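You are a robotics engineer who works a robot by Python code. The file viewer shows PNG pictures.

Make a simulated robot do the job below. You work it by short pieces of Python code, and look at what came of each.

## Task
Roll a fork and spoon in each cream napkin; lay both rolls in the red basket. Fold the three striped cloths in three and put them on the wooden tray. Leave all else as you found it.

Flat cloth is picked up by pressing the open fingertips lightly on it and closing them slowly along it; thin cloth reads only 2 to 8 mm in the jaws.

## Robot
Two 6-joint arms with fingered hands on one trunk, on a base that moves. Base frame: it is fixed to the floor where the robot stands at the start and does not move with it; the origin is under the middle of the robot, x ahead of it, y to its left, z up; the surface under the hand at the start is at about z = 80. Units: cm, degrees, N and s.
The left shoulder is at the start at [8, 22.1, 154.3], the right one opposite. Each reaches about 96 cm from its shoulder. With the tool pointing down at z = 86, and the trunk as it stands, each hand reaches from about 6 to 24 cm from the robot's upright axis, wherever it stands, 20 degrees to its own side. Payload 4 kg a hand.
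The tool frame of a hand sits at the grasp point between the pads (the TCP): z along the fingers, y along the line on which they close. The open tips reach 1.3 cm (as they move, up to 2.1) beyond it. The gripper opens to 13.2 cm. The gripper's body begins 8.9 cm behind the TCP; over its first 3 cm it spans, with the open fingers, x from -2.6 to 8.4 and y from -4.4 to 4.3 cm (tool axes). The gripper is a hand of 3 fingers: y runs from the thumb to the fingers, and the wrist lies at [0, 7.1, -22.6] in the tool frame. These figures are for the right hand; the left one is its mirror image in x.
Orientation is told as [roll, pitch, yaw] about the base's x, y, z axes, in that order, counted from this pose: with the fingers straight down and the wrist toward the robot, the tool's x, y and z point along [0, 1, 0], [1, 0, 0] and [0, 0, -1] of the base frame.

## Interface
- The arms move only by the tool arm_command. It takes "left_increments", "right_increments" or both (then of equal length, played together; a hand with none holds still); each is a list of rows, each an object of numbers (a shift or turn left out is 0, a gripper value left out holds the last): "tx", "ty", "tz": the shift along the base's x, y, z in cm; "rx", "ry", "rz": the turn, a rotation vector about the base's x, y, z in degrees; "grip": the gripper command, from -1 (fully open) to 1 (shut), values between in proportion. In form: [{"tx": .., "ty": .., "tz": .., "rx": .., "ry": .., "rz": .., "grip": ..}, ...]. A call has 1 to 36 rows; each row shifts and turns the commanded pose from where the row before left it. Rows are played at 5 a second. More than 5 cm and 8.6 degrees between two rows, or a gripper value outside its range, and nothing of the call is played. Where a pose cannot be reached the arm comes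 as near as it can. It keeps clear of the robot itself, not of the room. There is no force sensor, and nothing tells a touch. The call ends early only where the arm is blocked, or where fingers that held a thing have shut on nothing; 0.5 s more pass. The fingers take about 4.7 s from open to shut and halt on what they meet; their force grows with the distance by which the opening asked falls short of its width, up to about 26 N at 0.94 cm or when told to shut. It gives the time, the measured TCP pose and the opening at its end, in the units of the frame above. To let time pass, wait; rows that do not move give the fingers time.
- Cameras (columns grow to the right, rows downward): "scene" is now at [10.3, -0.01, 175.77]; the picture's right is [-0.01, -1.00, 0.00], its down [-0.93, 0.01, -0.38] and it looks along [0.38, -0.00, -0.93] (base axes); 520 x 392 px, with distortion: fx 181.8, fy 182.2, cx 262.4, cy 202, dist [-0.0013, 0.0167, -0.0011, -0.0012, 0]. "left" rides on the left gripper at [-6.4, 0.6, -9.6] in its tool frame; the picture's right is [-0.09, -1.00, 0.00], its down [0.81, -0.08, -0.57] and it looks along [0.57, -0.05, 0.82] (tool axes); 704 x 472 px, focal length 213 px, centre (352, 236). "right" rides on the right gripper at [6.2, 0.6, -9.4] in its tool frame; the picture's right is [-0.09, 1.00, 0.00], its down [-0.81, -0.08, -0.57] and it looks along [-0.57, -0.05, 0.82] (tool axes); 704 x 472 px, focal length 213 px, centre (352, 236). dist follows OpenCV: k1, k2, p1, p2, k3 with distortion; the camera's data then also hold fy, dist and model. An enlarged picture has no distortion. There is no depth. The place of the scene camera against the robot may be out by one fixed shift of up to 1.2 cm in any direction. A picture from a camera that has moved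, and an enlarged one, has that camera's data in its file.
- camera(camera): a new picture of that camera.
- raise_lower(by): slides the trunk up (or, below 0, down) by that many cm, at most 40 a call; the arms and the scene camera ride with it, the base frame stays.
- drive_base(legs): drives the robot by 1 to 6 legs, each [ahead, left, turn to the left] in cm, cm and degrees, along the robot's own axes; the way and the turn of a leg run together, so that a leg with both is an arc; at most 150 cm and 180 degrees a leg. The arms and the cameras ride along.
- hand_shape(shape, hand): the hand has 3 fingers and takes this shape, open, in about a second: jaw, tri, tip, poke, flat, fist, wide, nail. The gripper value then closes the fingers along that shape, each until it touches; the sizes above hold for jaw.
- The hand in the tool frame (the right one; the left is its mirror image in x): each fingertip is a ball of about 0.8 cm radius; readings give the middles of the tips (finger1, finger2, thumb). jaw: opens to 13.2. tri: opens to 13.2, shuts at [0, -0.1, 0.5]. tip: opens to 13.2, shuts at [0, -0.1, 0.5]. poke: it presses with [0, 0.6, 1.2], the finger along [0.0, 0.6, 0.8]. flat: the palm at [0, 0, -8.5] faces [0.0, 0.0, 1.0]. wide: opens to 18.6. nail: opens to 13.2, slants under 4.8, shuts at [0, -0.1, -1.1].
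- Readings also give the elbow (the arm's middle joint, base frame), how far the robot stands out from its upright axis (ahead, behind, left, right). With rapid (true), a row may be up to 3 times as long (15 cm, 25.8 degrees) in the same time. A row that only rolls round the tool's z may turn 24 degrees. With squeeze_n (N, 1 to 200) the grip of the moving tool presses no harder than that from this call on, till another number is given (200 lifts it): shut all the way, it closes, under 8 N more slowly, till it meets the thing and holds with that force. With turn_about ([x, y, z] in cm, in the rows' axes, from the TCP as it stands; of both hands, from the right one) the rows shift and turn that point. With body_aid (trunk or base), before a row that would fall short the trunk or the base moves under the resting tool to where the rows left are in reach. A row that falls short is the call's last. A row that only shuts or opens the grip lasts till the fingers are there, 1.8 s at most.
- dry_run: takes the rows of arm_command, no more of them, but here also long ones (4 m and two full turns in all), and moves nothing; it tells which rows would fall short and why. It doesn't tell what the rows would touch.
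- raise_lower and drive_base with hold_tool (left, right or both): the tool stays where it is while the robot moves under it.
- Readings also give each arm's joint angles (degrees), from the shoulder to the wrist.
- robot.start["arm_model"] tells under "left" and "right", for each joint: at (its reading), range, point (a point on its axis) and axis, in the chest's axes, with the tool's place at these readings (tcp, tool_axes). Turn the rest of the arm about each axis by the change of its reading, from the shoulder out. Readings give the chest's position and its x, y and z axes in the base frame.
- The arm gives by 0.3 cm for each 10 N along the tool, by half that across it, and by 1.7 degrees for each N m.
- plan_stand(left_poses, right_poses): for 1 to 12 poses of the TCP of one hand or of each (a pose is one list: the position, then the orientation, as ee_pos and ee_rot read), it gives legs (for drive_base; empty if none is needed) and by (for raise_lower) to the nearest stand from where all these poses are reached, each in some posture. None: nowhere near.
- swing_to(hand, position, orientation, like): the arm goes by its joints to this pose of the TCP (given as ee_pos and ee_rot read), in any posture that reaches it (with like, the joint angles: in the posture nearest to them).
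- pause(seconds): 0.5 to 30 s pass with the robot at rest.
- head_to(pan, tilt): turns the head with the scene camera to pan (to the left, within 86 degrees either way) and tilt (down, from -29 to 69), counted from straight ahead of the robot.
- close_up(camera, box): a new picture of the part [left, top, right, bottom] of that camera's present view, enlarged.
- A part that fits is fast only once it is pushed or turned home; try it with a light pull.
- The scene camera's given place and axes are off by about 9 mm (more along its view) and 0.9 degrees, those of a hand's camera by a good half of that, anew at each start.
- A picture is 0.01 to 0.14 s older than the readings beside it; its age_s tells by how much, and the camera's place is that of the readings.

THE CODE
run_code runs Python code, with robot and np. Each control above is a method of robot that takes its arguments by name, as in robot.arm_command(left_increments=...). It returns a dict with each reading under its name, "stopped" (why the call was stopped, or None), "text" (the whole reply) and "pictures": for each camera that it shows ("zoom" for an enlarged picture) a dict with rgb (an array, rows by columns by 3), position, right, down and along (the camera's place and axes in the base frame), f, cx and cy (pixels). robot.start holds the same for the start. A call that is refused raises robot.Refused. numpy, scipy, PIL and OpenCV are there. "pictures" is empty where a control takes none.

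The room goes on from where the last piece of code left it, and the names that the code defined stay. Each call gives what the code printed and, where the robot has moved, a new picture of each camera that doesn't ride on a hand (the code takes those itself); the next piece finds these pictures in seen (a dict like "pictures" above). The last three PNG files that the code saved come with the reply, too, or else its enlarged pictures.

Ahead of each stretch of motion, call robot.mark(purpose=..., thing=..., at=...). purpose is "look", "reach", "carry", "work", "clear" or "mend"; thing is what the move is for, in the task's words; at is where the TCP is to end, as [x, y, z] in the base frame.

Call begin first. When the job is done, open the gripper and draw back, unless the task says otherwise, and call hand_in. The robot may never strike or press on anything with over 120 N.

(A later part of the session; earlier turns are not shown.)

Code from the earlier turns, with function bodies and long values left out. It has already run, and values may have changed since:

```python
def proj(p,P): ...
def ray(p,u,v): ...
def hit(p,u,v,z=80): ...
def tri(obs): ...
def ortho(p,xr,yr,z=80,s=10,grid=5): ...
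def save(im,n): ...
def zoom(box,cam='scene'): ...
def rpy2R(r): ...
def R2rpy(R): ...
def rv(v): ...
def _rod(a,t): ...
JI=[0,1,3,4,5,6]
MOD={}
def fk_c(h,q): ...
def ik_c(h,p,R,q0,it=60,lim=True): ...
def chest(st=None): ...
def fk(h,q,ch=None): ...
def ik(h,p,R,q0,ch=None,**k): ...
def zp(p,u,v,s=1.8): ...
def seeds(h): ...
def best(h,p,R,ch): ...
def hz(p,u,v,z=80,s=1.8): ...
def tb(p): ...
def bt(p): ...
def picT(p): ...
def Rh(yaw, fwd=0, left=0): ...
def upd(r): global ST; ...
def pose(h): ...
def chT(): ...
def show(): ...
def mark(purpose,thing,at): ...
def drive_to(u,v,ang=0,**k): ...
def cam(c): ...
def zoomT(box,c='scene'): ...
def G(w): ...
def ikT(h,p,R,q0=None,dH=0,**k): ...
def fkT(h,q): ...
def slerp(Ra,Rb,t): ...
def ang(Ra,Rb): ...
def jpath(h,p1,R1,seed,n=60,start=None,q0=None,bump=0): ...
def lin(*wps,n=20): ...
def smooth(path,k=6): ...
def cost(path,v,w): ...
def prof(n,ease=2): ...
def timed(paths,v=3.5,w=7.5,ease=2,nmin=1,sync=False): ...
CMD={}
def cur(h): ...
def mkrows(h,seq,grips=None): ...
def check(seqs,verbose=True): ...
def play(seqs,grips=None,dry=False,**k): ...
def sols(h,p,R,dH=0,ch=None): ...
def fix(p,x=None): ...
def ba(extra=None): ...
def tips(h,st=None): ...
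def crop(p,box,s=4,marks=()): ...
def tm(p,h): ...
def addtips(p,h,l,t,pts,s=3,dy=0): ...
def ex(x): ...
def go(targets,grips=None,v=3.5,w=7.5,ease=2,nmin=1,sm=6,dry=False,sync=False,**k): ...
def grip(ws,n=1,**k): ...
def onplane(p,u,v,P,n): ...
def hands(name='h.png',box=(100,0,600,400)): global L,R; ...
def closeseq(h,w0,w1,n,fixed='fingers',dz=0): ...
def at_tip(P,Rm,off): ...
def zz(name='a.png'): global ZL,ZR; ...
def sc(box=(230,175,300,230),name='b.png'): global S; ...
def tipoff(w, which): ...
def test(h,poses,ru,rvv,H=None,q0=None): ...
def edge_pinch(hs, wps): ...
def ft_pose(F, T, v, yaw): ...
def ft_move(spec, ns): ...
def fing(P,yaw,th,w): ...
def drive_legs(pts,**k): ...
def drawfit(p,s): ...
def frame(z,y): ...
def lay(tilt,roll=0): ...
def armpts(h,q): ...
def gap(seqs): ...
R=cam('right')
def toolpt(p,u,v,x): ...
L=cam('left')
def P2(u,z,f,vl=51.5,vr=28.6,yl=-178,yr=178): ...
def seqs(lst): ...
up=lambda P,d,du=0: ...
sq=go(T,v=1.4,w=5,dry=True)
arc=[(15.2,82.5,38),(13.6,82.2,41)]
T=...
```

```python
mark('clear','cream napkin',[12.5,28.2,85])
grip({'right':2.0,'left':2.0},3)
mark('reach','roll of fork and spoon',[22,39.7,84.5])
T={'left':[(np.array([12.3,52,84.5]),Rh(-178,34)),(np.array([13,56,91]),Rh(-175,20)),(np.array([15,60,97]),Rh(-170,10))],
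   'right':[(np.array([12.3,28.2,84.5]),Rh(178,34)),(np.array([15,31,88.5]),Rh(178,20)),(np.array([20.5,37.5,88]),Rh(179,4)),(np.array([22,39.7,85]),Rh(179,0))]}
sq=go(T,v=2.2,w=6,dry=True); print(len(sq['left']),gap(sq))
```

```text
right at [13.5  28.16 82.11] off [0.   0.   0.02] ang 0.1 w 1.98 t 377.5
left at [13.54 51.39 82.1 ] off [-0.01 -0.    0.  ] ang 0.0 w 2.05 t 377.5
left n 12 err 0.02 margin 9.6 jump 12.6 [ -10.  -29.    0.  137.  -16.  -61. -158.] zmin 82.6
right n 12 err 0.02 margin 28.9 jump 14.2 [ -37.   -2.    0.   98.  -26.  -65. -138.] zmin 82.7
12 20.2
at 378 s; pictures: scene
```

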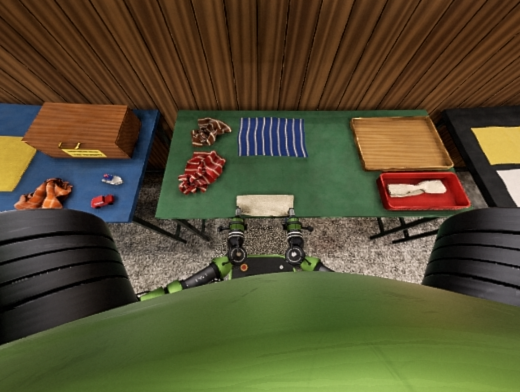

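```python
play(sq,{'left':4.6,'right':[2,2,3,4.5,6,7]+[7.4]*6})
sc((230,180,300,228),'b.png'); hands('h.png')
save(np.vstack([ortho(fix(S),(8,32),(20,60),80.6,24,2),ortho(fix(R),(8,32),(20,60),80.6,24,2)]),'c.png')
```

```text
left at [15.07 60.08 96.94] off [ 0.07  0.08 -0.06] ang 0.2 w 4.58 t 380.5
right at [22.02 39.72 84.98] off [ 0.02  0.02 -0.02] ang 0.3 w 7.38 t 380.5
at 381 s; pictures: scene, b.png, h.png, c.png
```

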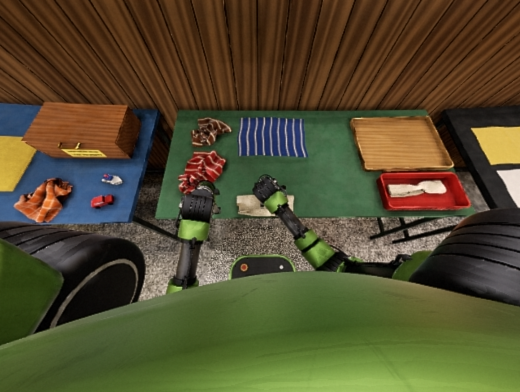

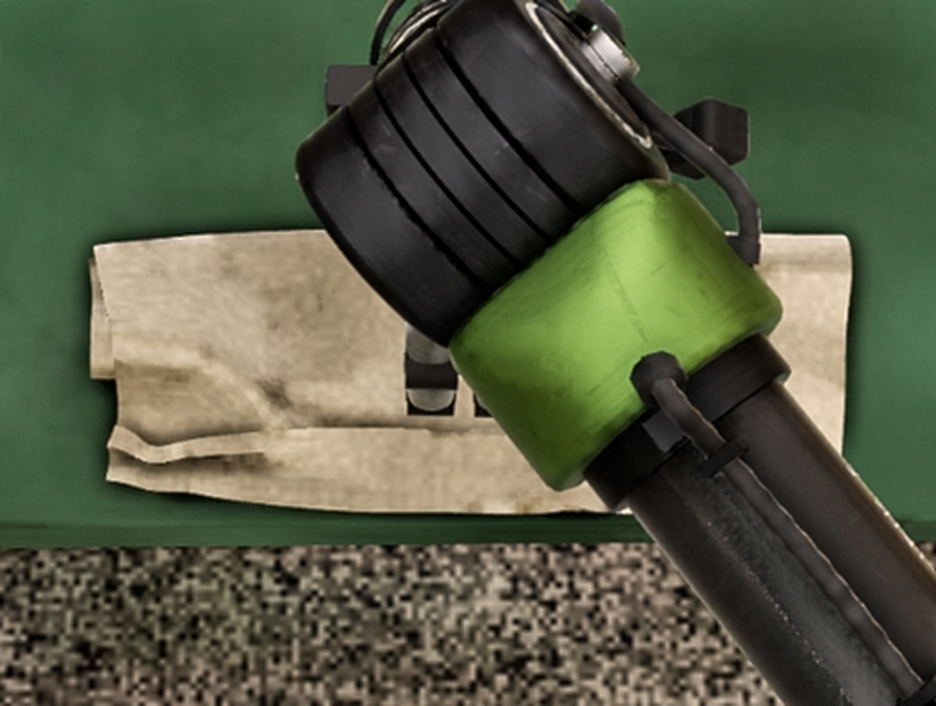

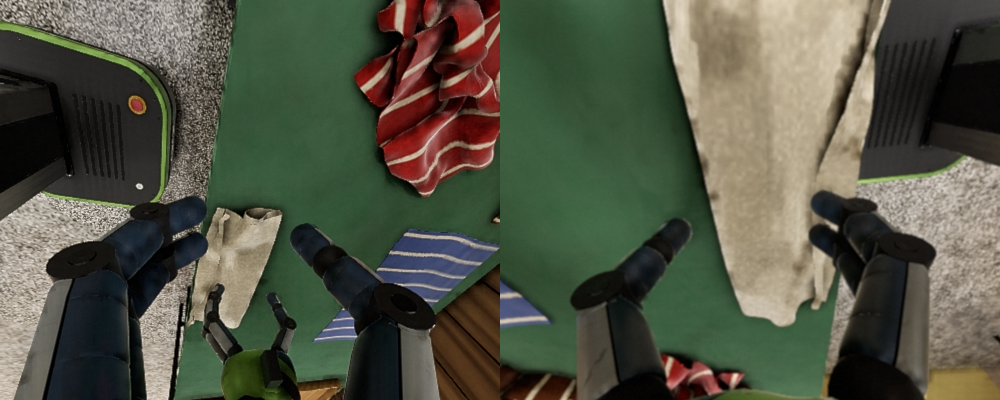

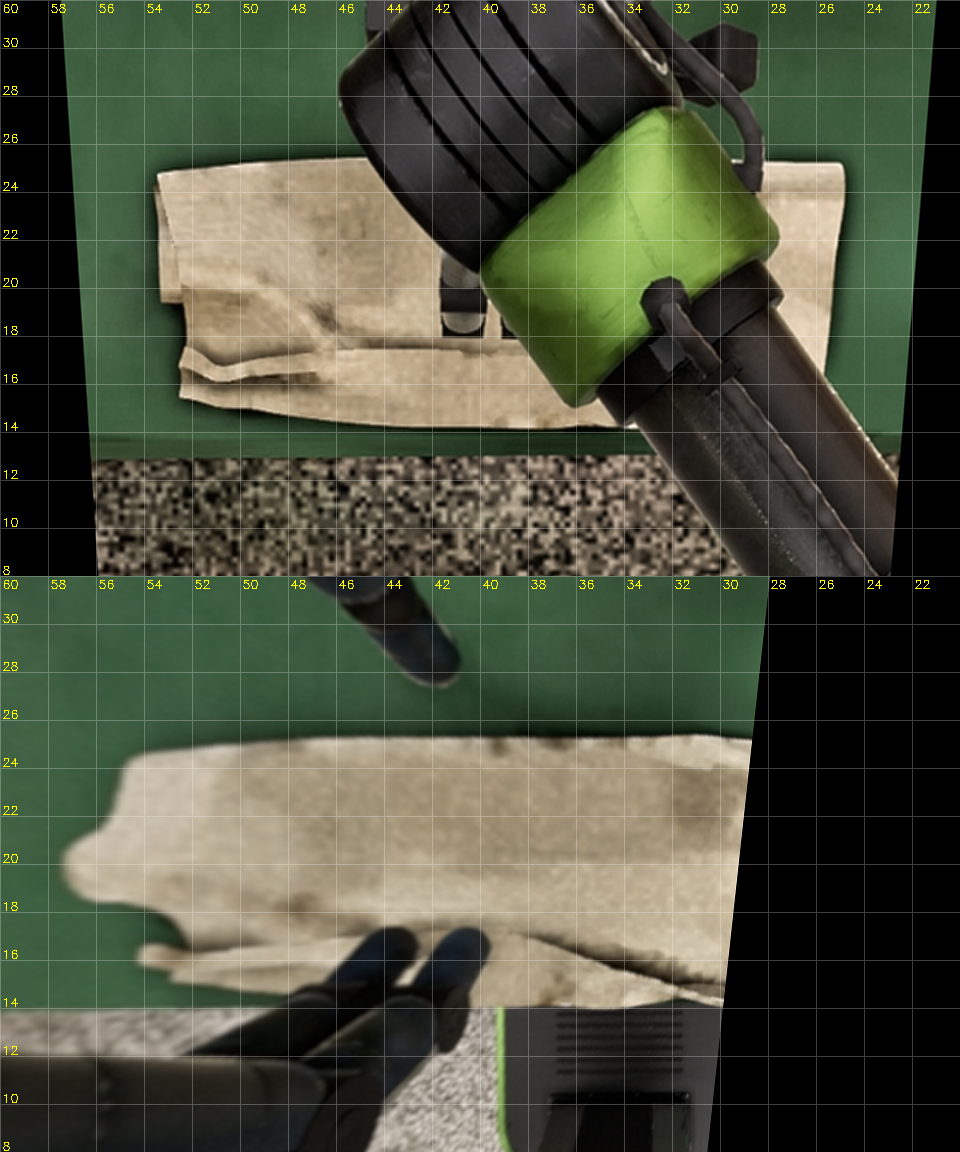

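```python
mark('reach','roll of fork and spoon',[21.3,39.7,81.6])
go({'right':[(np.array([22.3,39.7,81.6]),Rh(179,0))]},v=1.2)
ws=list(np.linspace(7.4,1.6,11)[1:]); us=np.linspace(22.3,21.3,11)[1:]
play({'right':[(np.array([u,39.7,81.6]),Rh(179,0)) for u in us]},{'right':ws},squeeze_n=15)
hands('h.png'); zz()
```

```text
right at [22.36 39.68 81.53] off [ 0.06 -0.02 -0.07] ang 0.3 w 7.38 t 382.2
right at [21.34 39.7  81.59] off [ 0.04  0.   -0.01] ang 0.4 w 1.5 t 385.7
at 386 s; pictures: scene, h.png, a.png
```

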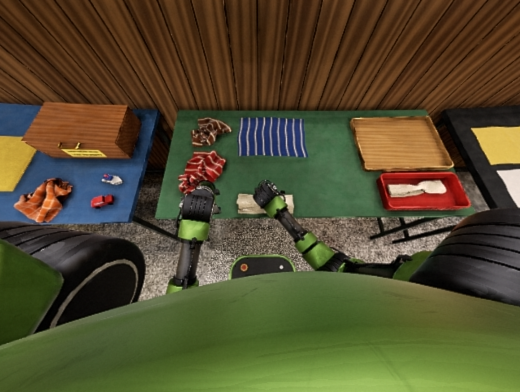

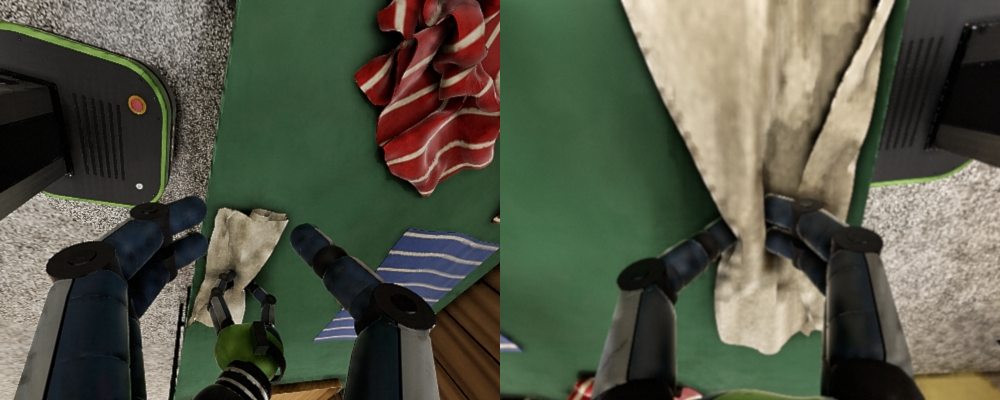

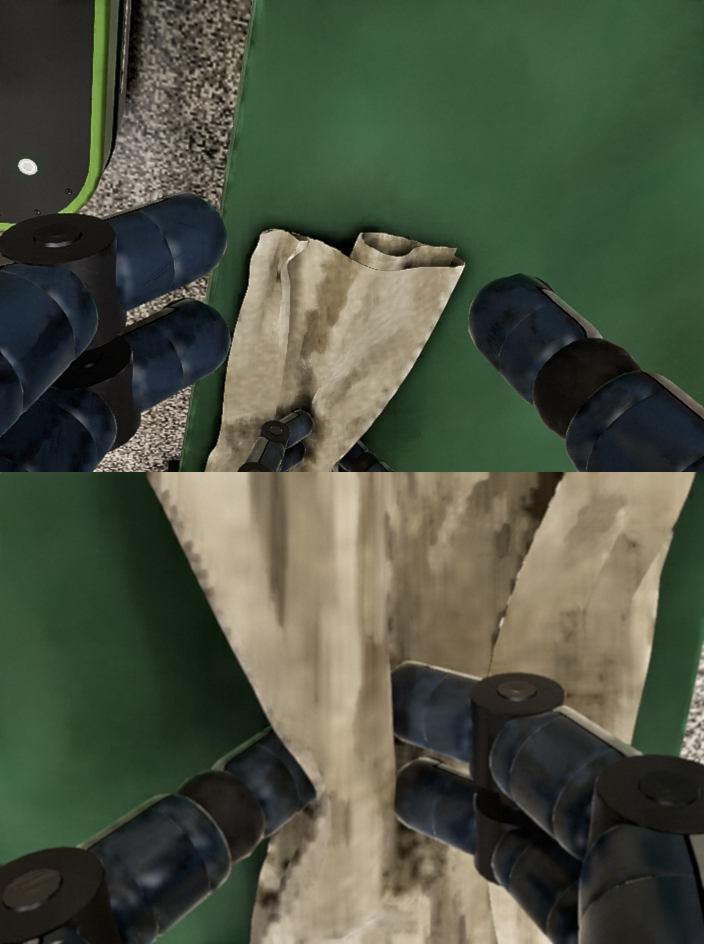

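```python
grip({'right':0},2,squeeze_n=15)
mark('carry','roll of fork and spoon',[22.2,-38.5,82.2])
go({'right':[(np.array([21.3,39.7,85]),Rh(179,0))]},v=0.9)
hands('h.png'); zz()
```

```text
right at [21.33 39.74 81.56] off [ 0.03  0.04 -0.04] ang 0.4 w 1.22 t 386.8
right at [21.34 39.78 84.91] off [ 0.04  0.08 -0.09] ang 0.4 w 0.51 t 388.7
at 389 s; pictures: scene, h.png, a.png
```

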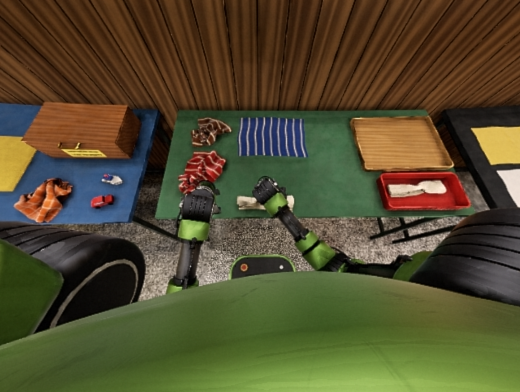

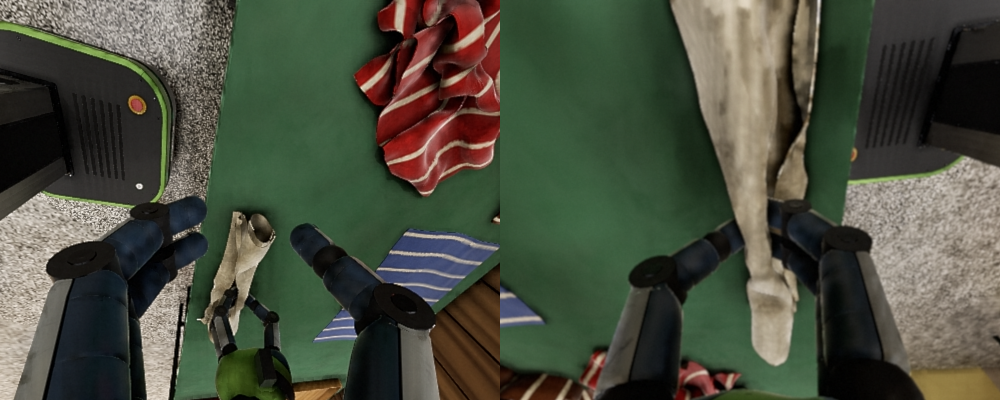

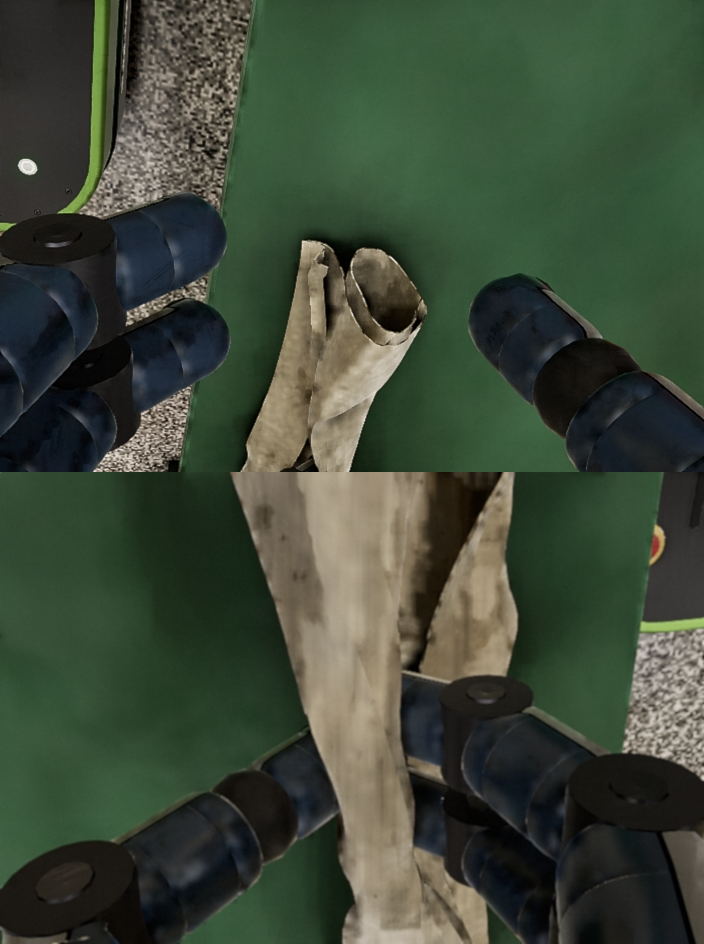

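```python
go({'right':[(np.array([22.5,39,90]),Rh(179,-2)),(np.array([27,36.5,97]),Rh(179,-6))]},v=1.6)
hands('h.png'); zz(); sc((215,165,305,233),'b.png')
```

```text
right at [27.07 36.56 96.94] off [ 0.07  0.06 -0.06] ang 0.1 w 0.51 t 391.7
at 392 s; pictures: scene, h.png, a.png, b.png
```

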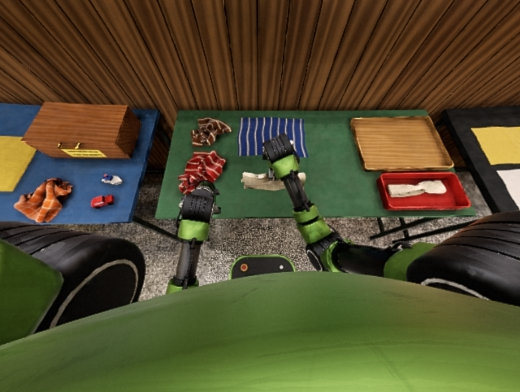

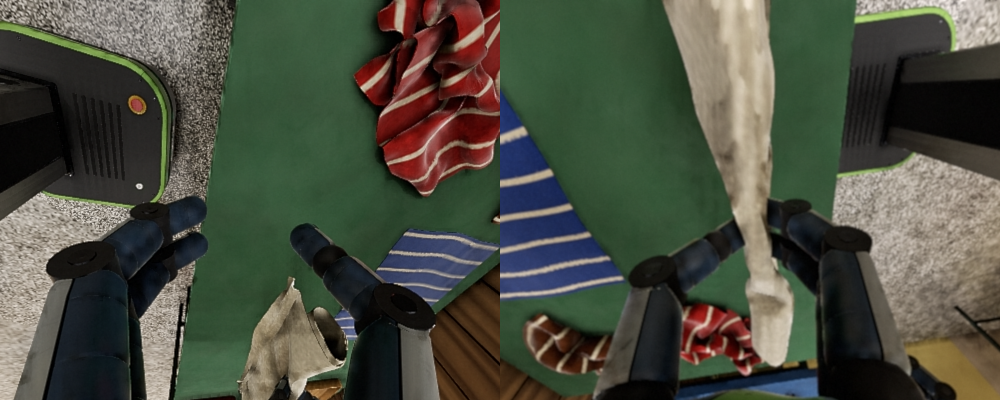

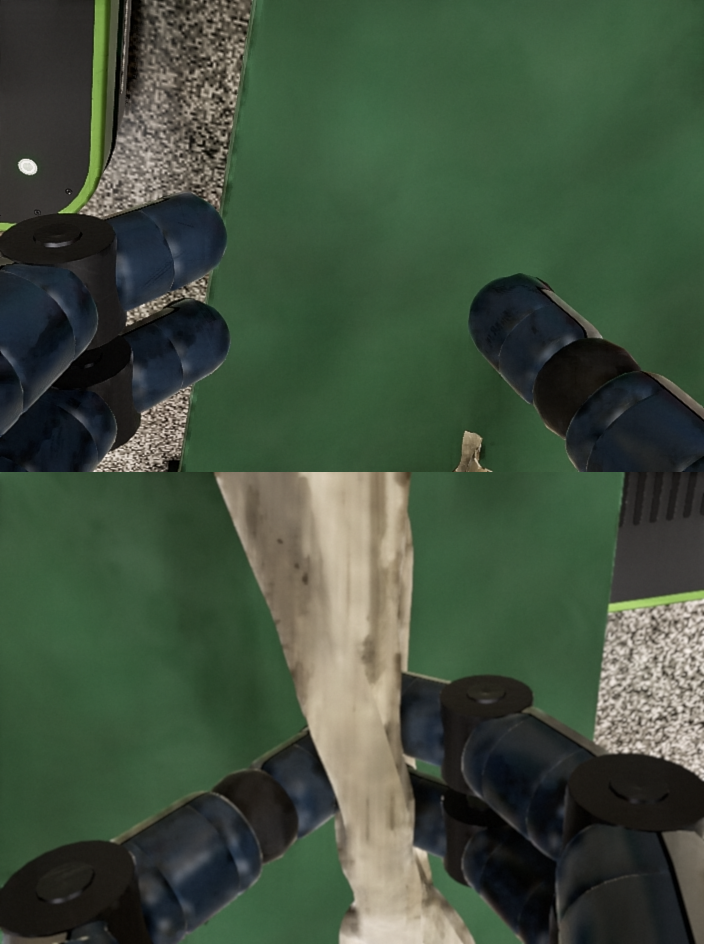

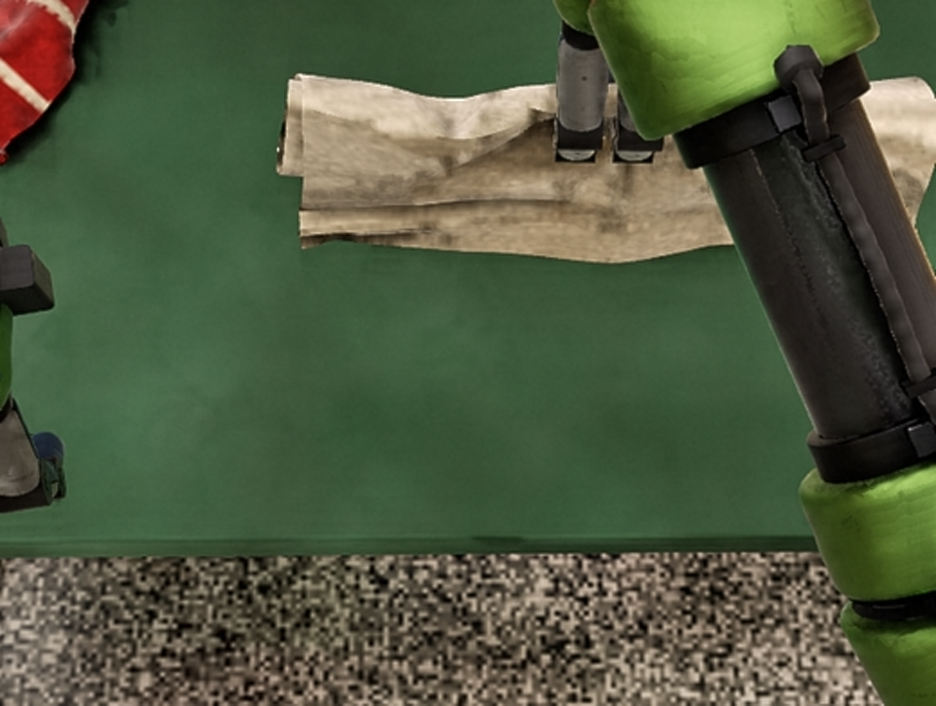

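```python
drive_to(-21,-35); CMD.clear(); show()
hands('h.png'); sc((215,160,315,235),'b.png')
```

```text
left [ 15.93 -14.67  96.93] [   1.7    9.9 -170.5] w 4.58 jaw q [-10.6, -29.4, 0.0, 138.0, -16.6, -61.2, -157.2]
right [ 27.62 -38.29  96.92] [  0.2  -5.9 178.1] w 0.51 jaw q [-27.3, 7.0, 0.0, 109.1, -15.7, -85.5, -154.6]
robot [-21.28 -34.48] -0.7 H 145.22 t 396.2
at 397 s; pictures: scene, h.png, b.png
```

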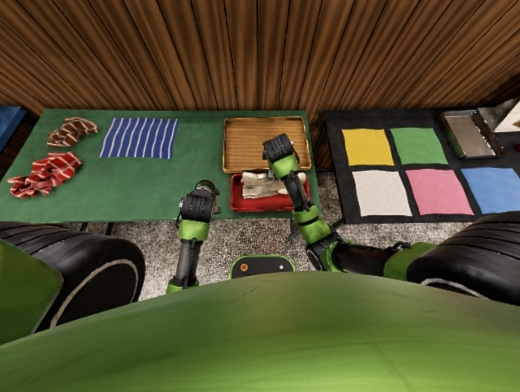

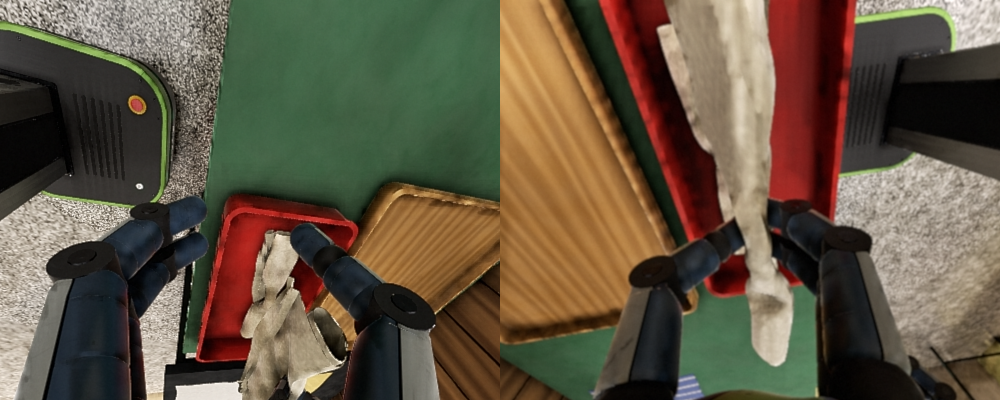

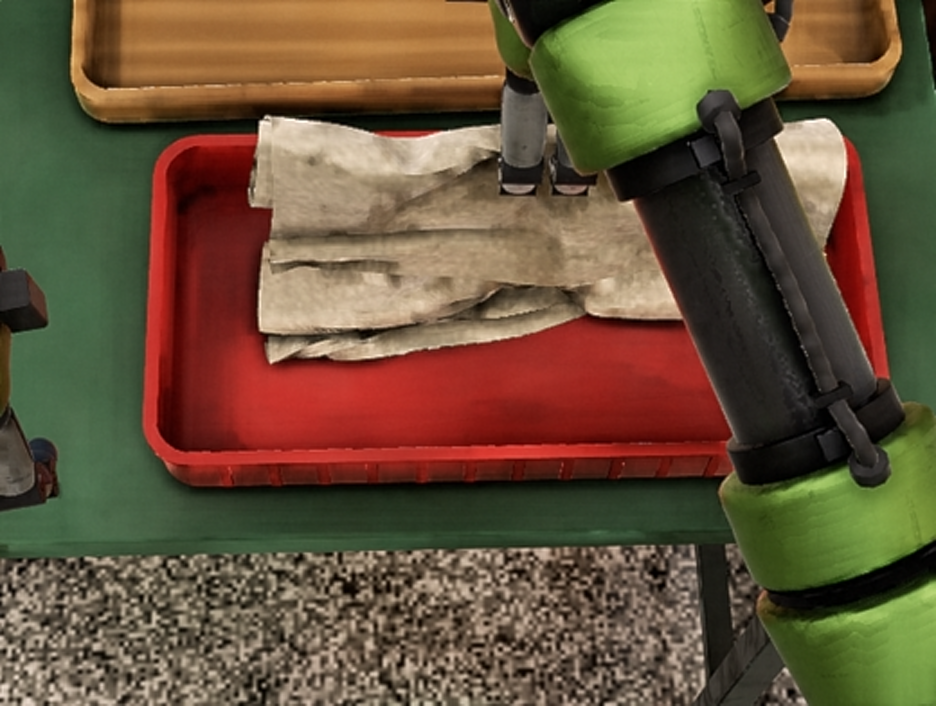

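```python
save(np.vstack([ortho(fix(S),(12,40),(-62,-14),85,20,2),ortho(fix(S),(12,40),(-62,-14),80.6,20,2)]),'c.png')
save(np.vstack([ortho(fix(L),(12,40),(-62,-14),85,20,2),ortho(fix(L),(12,40),(-62,-14),80.6,20,2)]),'d.png')
p=zoomT((300,260,560,472),'left'); save(p['rgb'],'e.png')
```

```text
at 397 s; pictures: c.png, d.png, e.png
```

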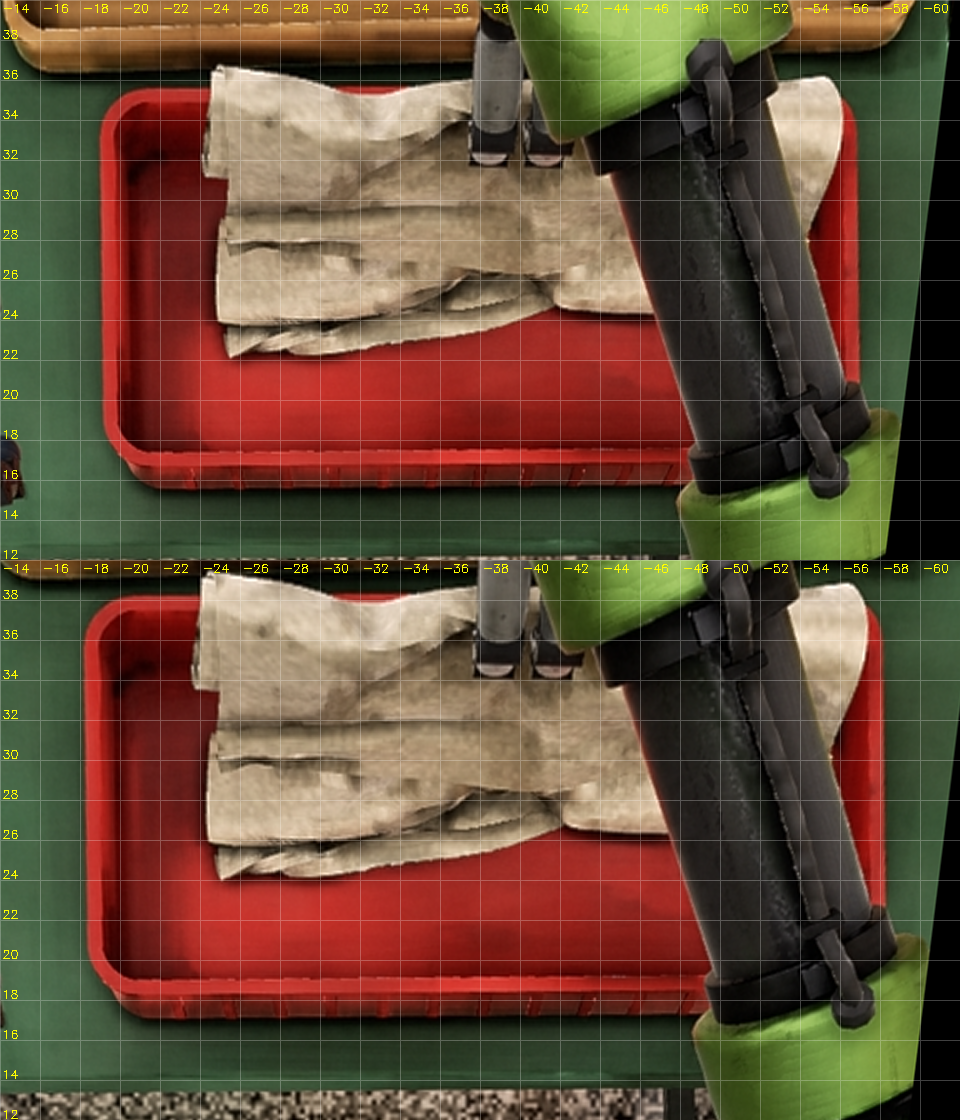

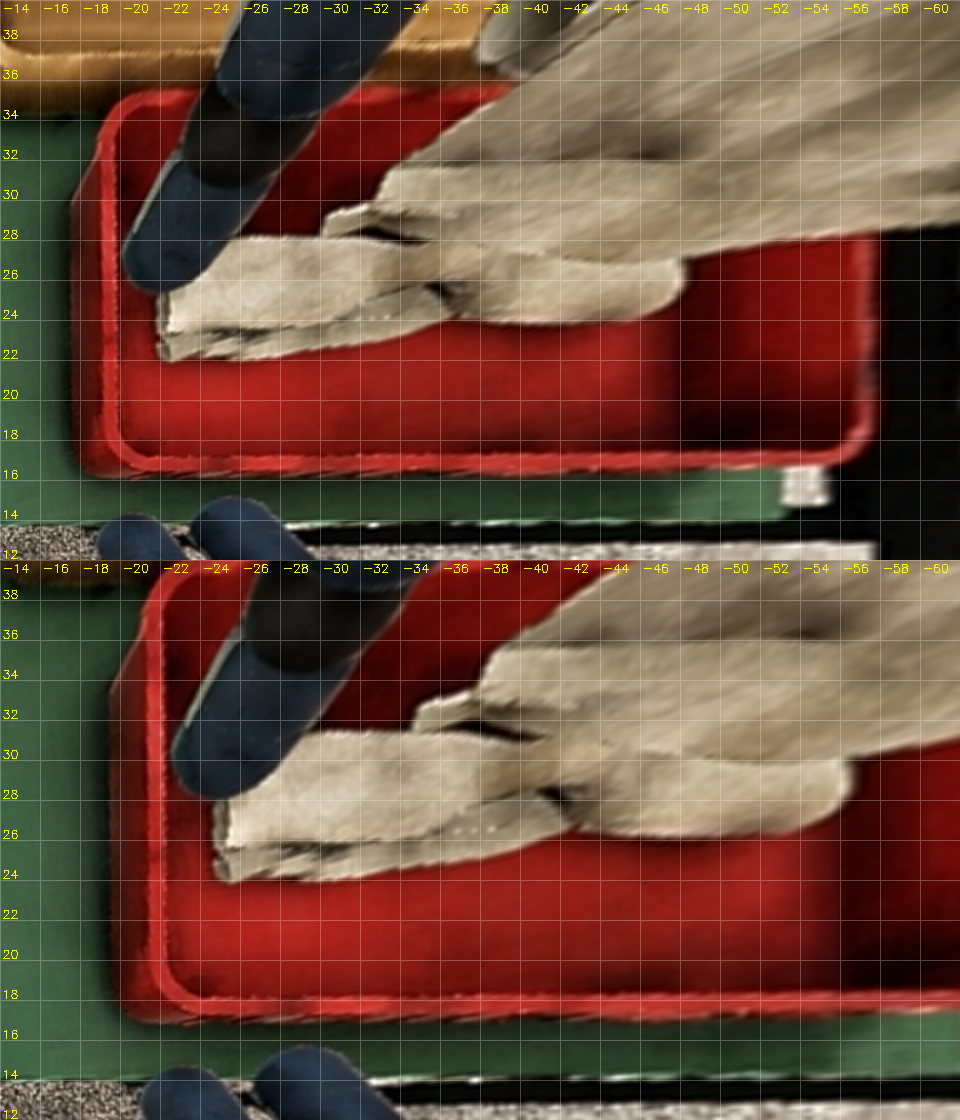

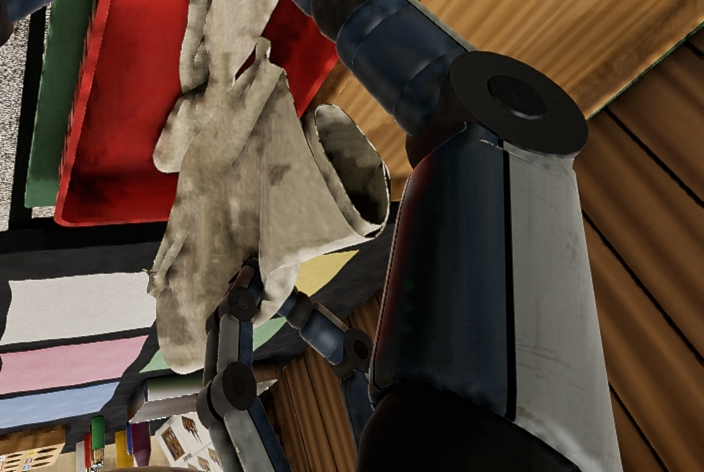

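```python
mark('carry','roll of fork and spoon',[21.7,-38.2,82.2])
go({'right':[(np.array([26.8,-38.2,90.5]),Rh(179,-6)),(np.array([24.3,-38.2,86.8]),Rh(179,-9)),(np.array([22,-38.2,84.2]),Rh(179,-13)),(np.array([21.7,-38.2,82.3]),Rh(179,-15))]},v=1.1,ease=3)
hands('h.png'); sc((215,160,315,235),'b.png')
p=zoomT((300,200,560,420),'left'); save(p['rgb'],'e.png')
```

```text
right at [ 21.76 -38.31  82.73] off [ 0.06 -0.11  0.43] ang 0.3 w 0.53 t 400.7
at 401 s; pictures: scene, h.png, b.png, e.png
```

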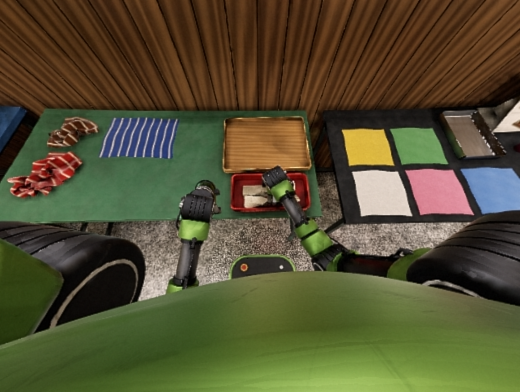

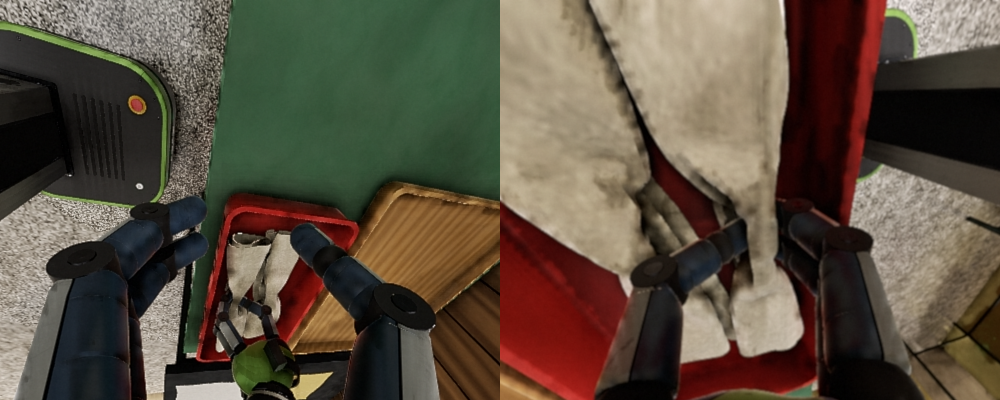

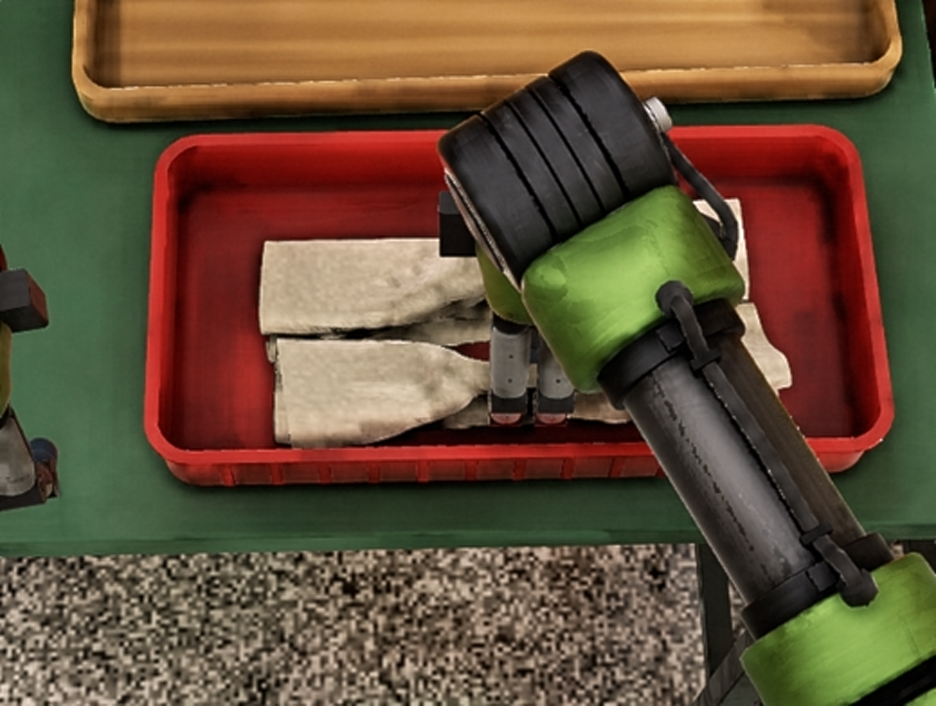

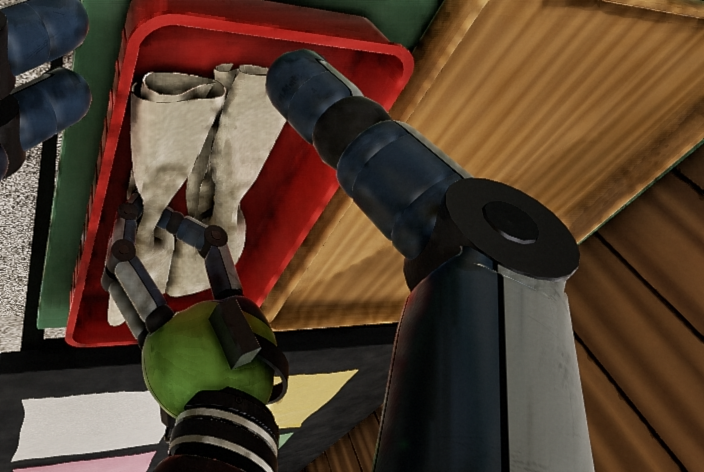

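```python
mark('clear','roll of fork and spoon',[25,-40,97])
Rm=Rh(179,-15)
play({'right':[(np.array([21.75+0.05*i,-38.25,82.6+0.06*i]),Rm) for i in range(1,6)]},{'right':[1.2,2.0,2.7,3.2,3.2]},squeeze_n=200)
go({'right':[(np.array([22.9,-38.3,86]),Rm),(np.array([23,-41,92]),Rh(179,-8)),(np.array([20,-48,97]),Rh(176,4))]},v=1.6,ease=3)
hands('h.png'); sc((220,165,315,225),'b.png')
p=zoomT((300,200,560,420),'left'); save(p['rgb'],'e.png')
```

```text
right at [ 21.91 -38.3   83.59] off [-0.09 -0.05  0.69] ang 0.9 w 3.45 t 402.7
right at [ 19.98 -48.21  97.02] off [-0.02 -0.21  0.02] ang 0.3 w 3.2 t 406.3
at 406 s; pictures: scene, h.png, b.png, e.png
```

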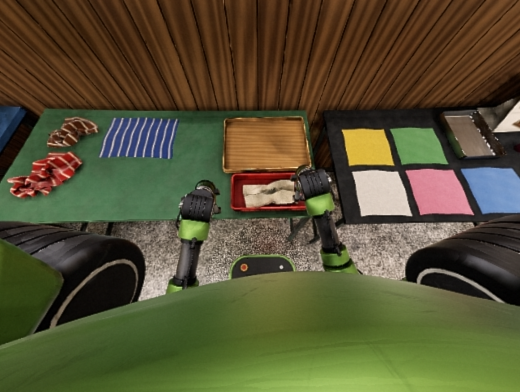

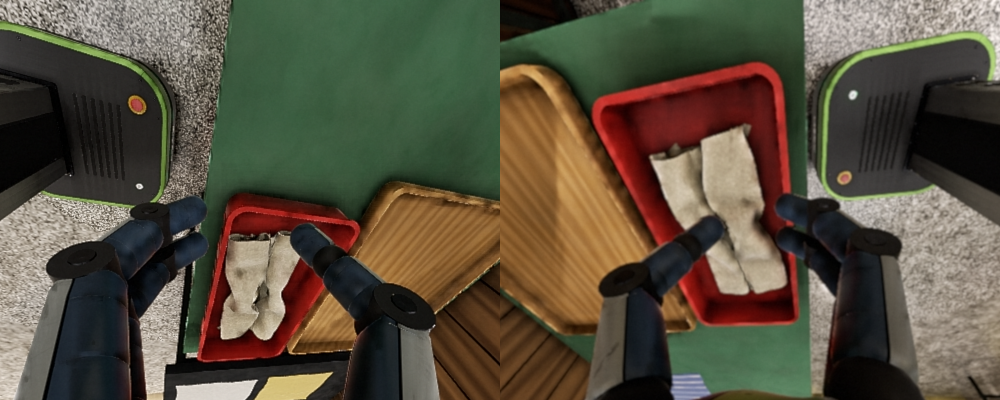

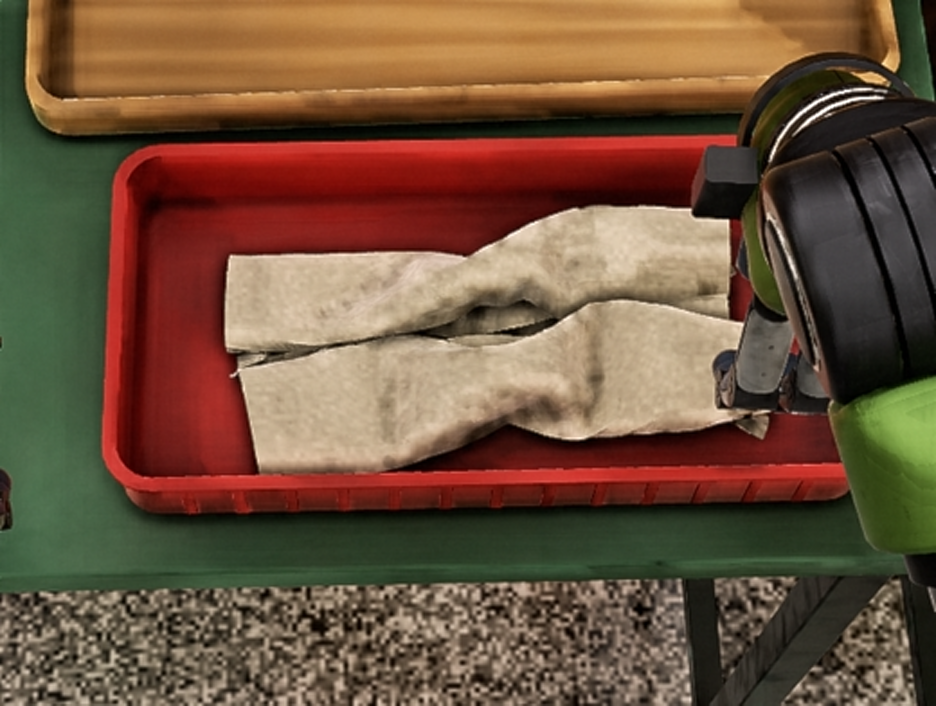

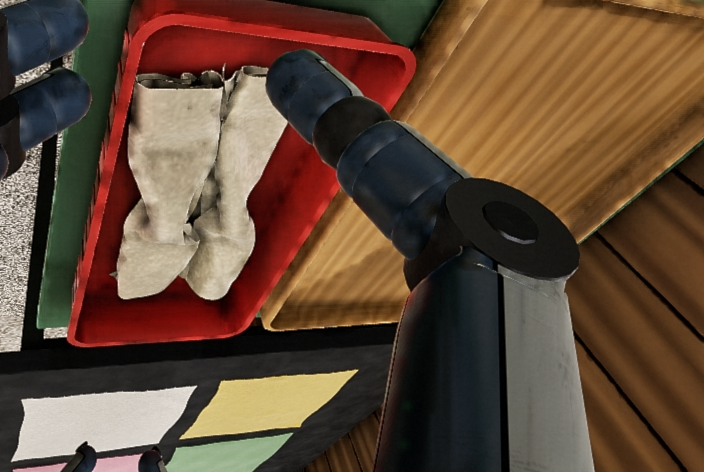

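```python
sc((210,105,325,191),'b.png')
save(np.vstack([ortho(fix(S),(34,84),(-66,-6),83,15,5),ortho(fix(S),(34,84),(-66,-6),80.8,15,5)]),'c.png')
S_tray=S
sc((0,105,190,215),'d.png')
```

```text
at 406 s; pictures: b.png, c.png, d.png
```

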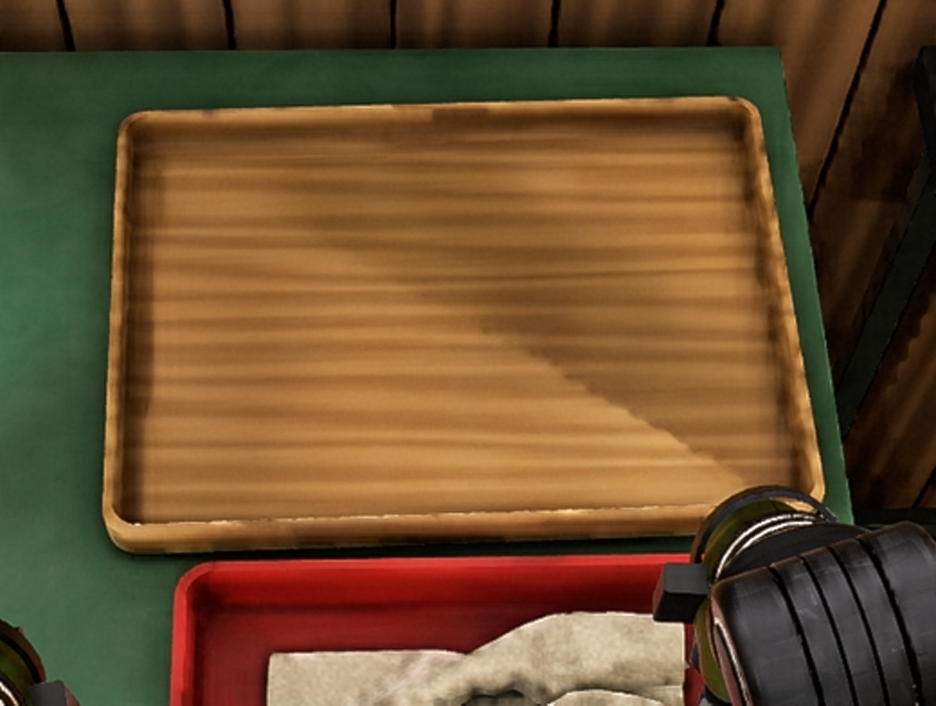

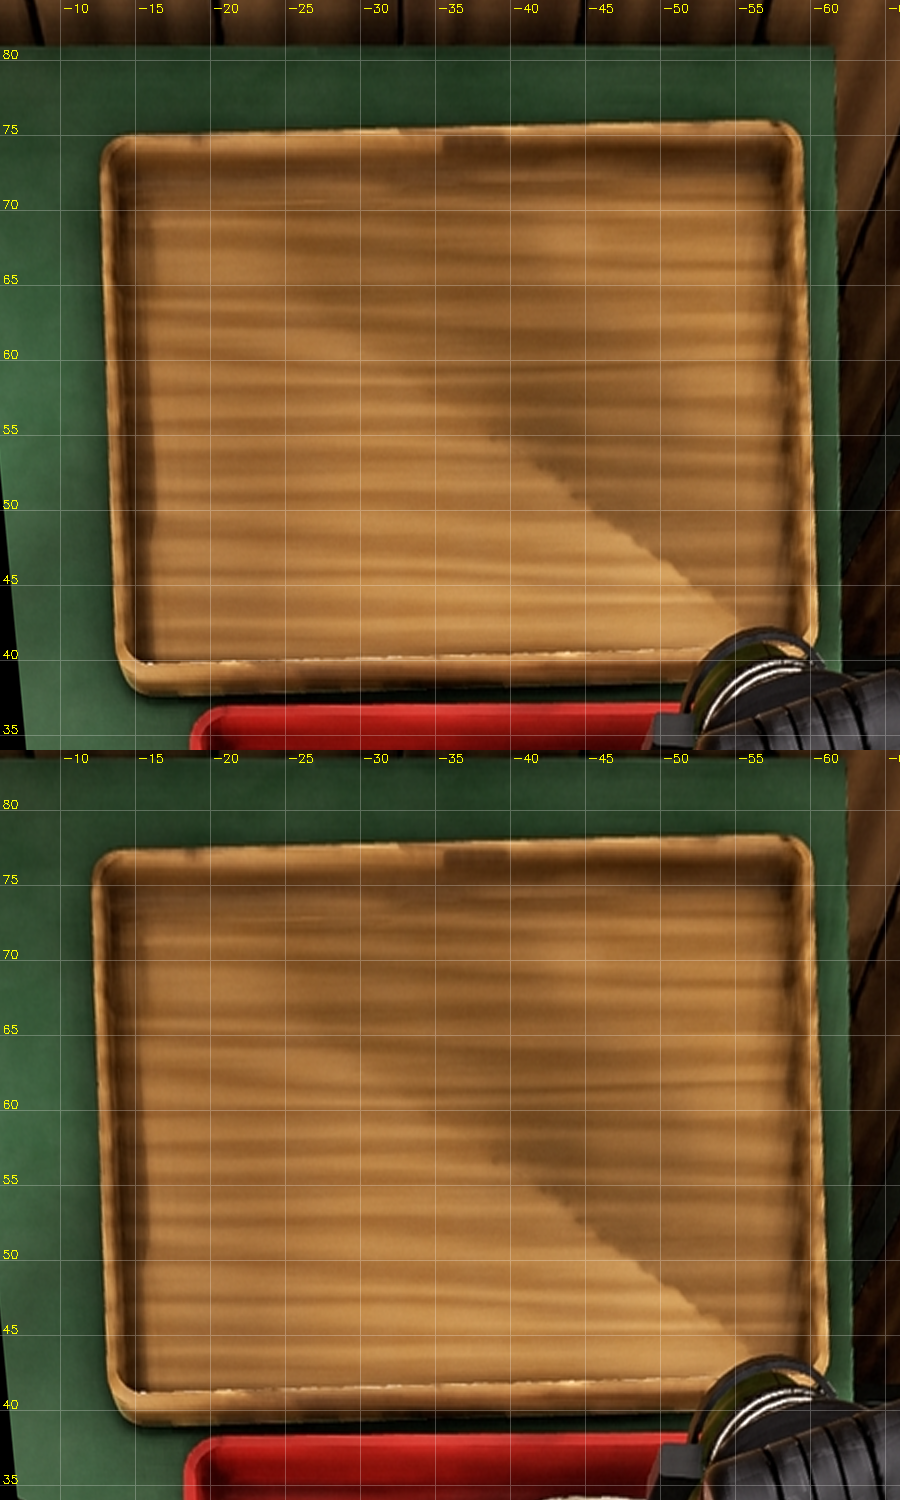

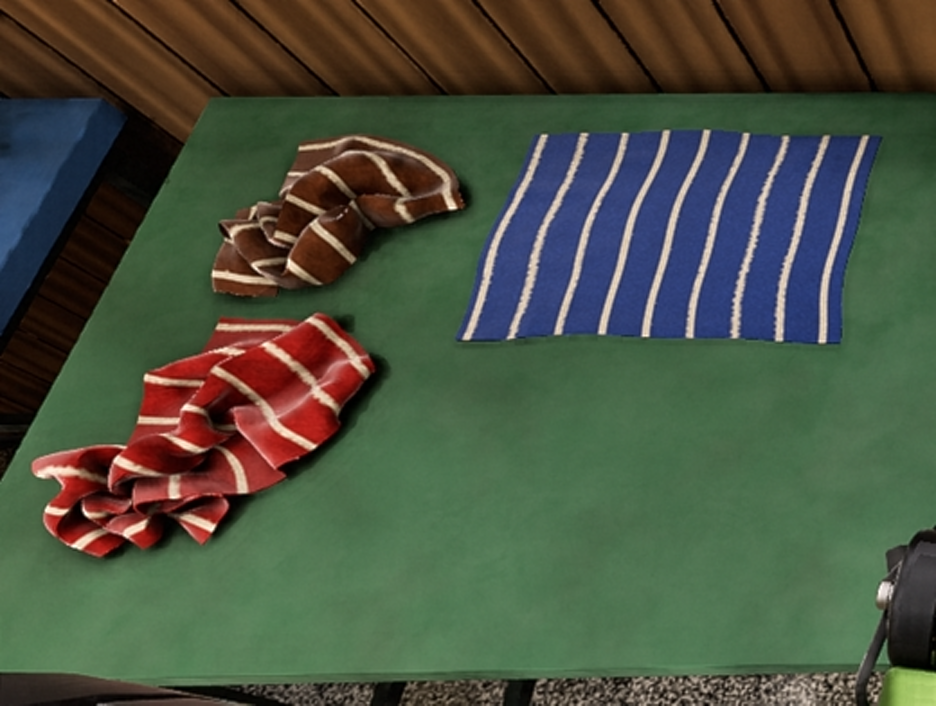

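```python
def ev(PL,PR,ru,rvv,H,ra=0,ql=None,qr=None):
    A=rv([0,0,ra]); ch=(np.array([ru,rvv,H])+A@[0.5,0,0],A); out={}; pts={}
    for h,P,q0 in(('left',PL,ql),('right',PR,qr)):
        ss=sols(h,*P,ch=ch) if q0 is None else [q for q,e in [ik(h,*P,q0,ch)] if e<0.1]
        ss=[q for q in ss if q[5]<0] or ss
        if not ss: return None
        rg=MOD[h]['rng']; mg=[np.minimum(q-rg[:,0],rg[:,1]-q)[JI].min() for q in ss]; q=ss[int(np.argmax(mg))]
        p,Rm,pp=fk(h,q,ch); pts[h]=np.vstack([np.linspace(pp[1],pp[2],8),np.linspace(pp[2],pp[4],10),np.linspace(pp[4],p,8)]); out[h]=(np.round(q),round(max(mg)),np.round(pp[2]))
    g=np.linalg.norm(pts['left'][:,None]-pts['right'][None],axis=2).min()
    return out,round(g,1)
for yaw,far in((-90,'right'),(90,'left')):
  for ru,H in((-2,140),(-2,147)):
    for dv in(-10,0,10):
      for z in(81.3,110):
        pf=(np.array([74.5,dv,z]),Rh(yaw)); pn=(np.array([51,dv,z]),Rh(yaw))
        r=ev(*( (pn,pf) if far=='right' else (pf,pn)),ru,0,H)
        print(yaw,ru,H,dv,z, None if r is None else (r[1],r[0]['left'][:2],r[0]['right'][:2]))
```

```text
-90 -2 140 -10 81.3 None
-90 -2 140 -10 110 None
-90 -2 140 0 81.3 None
-90 -2 140 0 110 None
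-90 -2 140 10 81.3 None
-90 -2 140 10 110 None
-90 -2 147 -10 81.3 None
-90 -2 147 -10 110 None
-90 -2 147 0 81.3 None
-90 -2 147 0 110 None
-90 -2 147 10 81.3 None
-90 -2 147 10 110 None
90 -2 140 -10 81.3 None
90 -2 140 -10 110 None
90 -2 140 0 81.3 None
90 -2 140 0 110 None
90 -2 140 10 81.3 None
90 -2 140 10 110 None
90 -2 147 -10 81.3 None
90 -2 147 -10 110 None
90 -2 147 0 81.3 None
90 -2 147 0 110 None
90 -2 147 10 81.3 None
90 -2 147 10 110 None
at 406 s; pictures: none, as the robot has not moved
```

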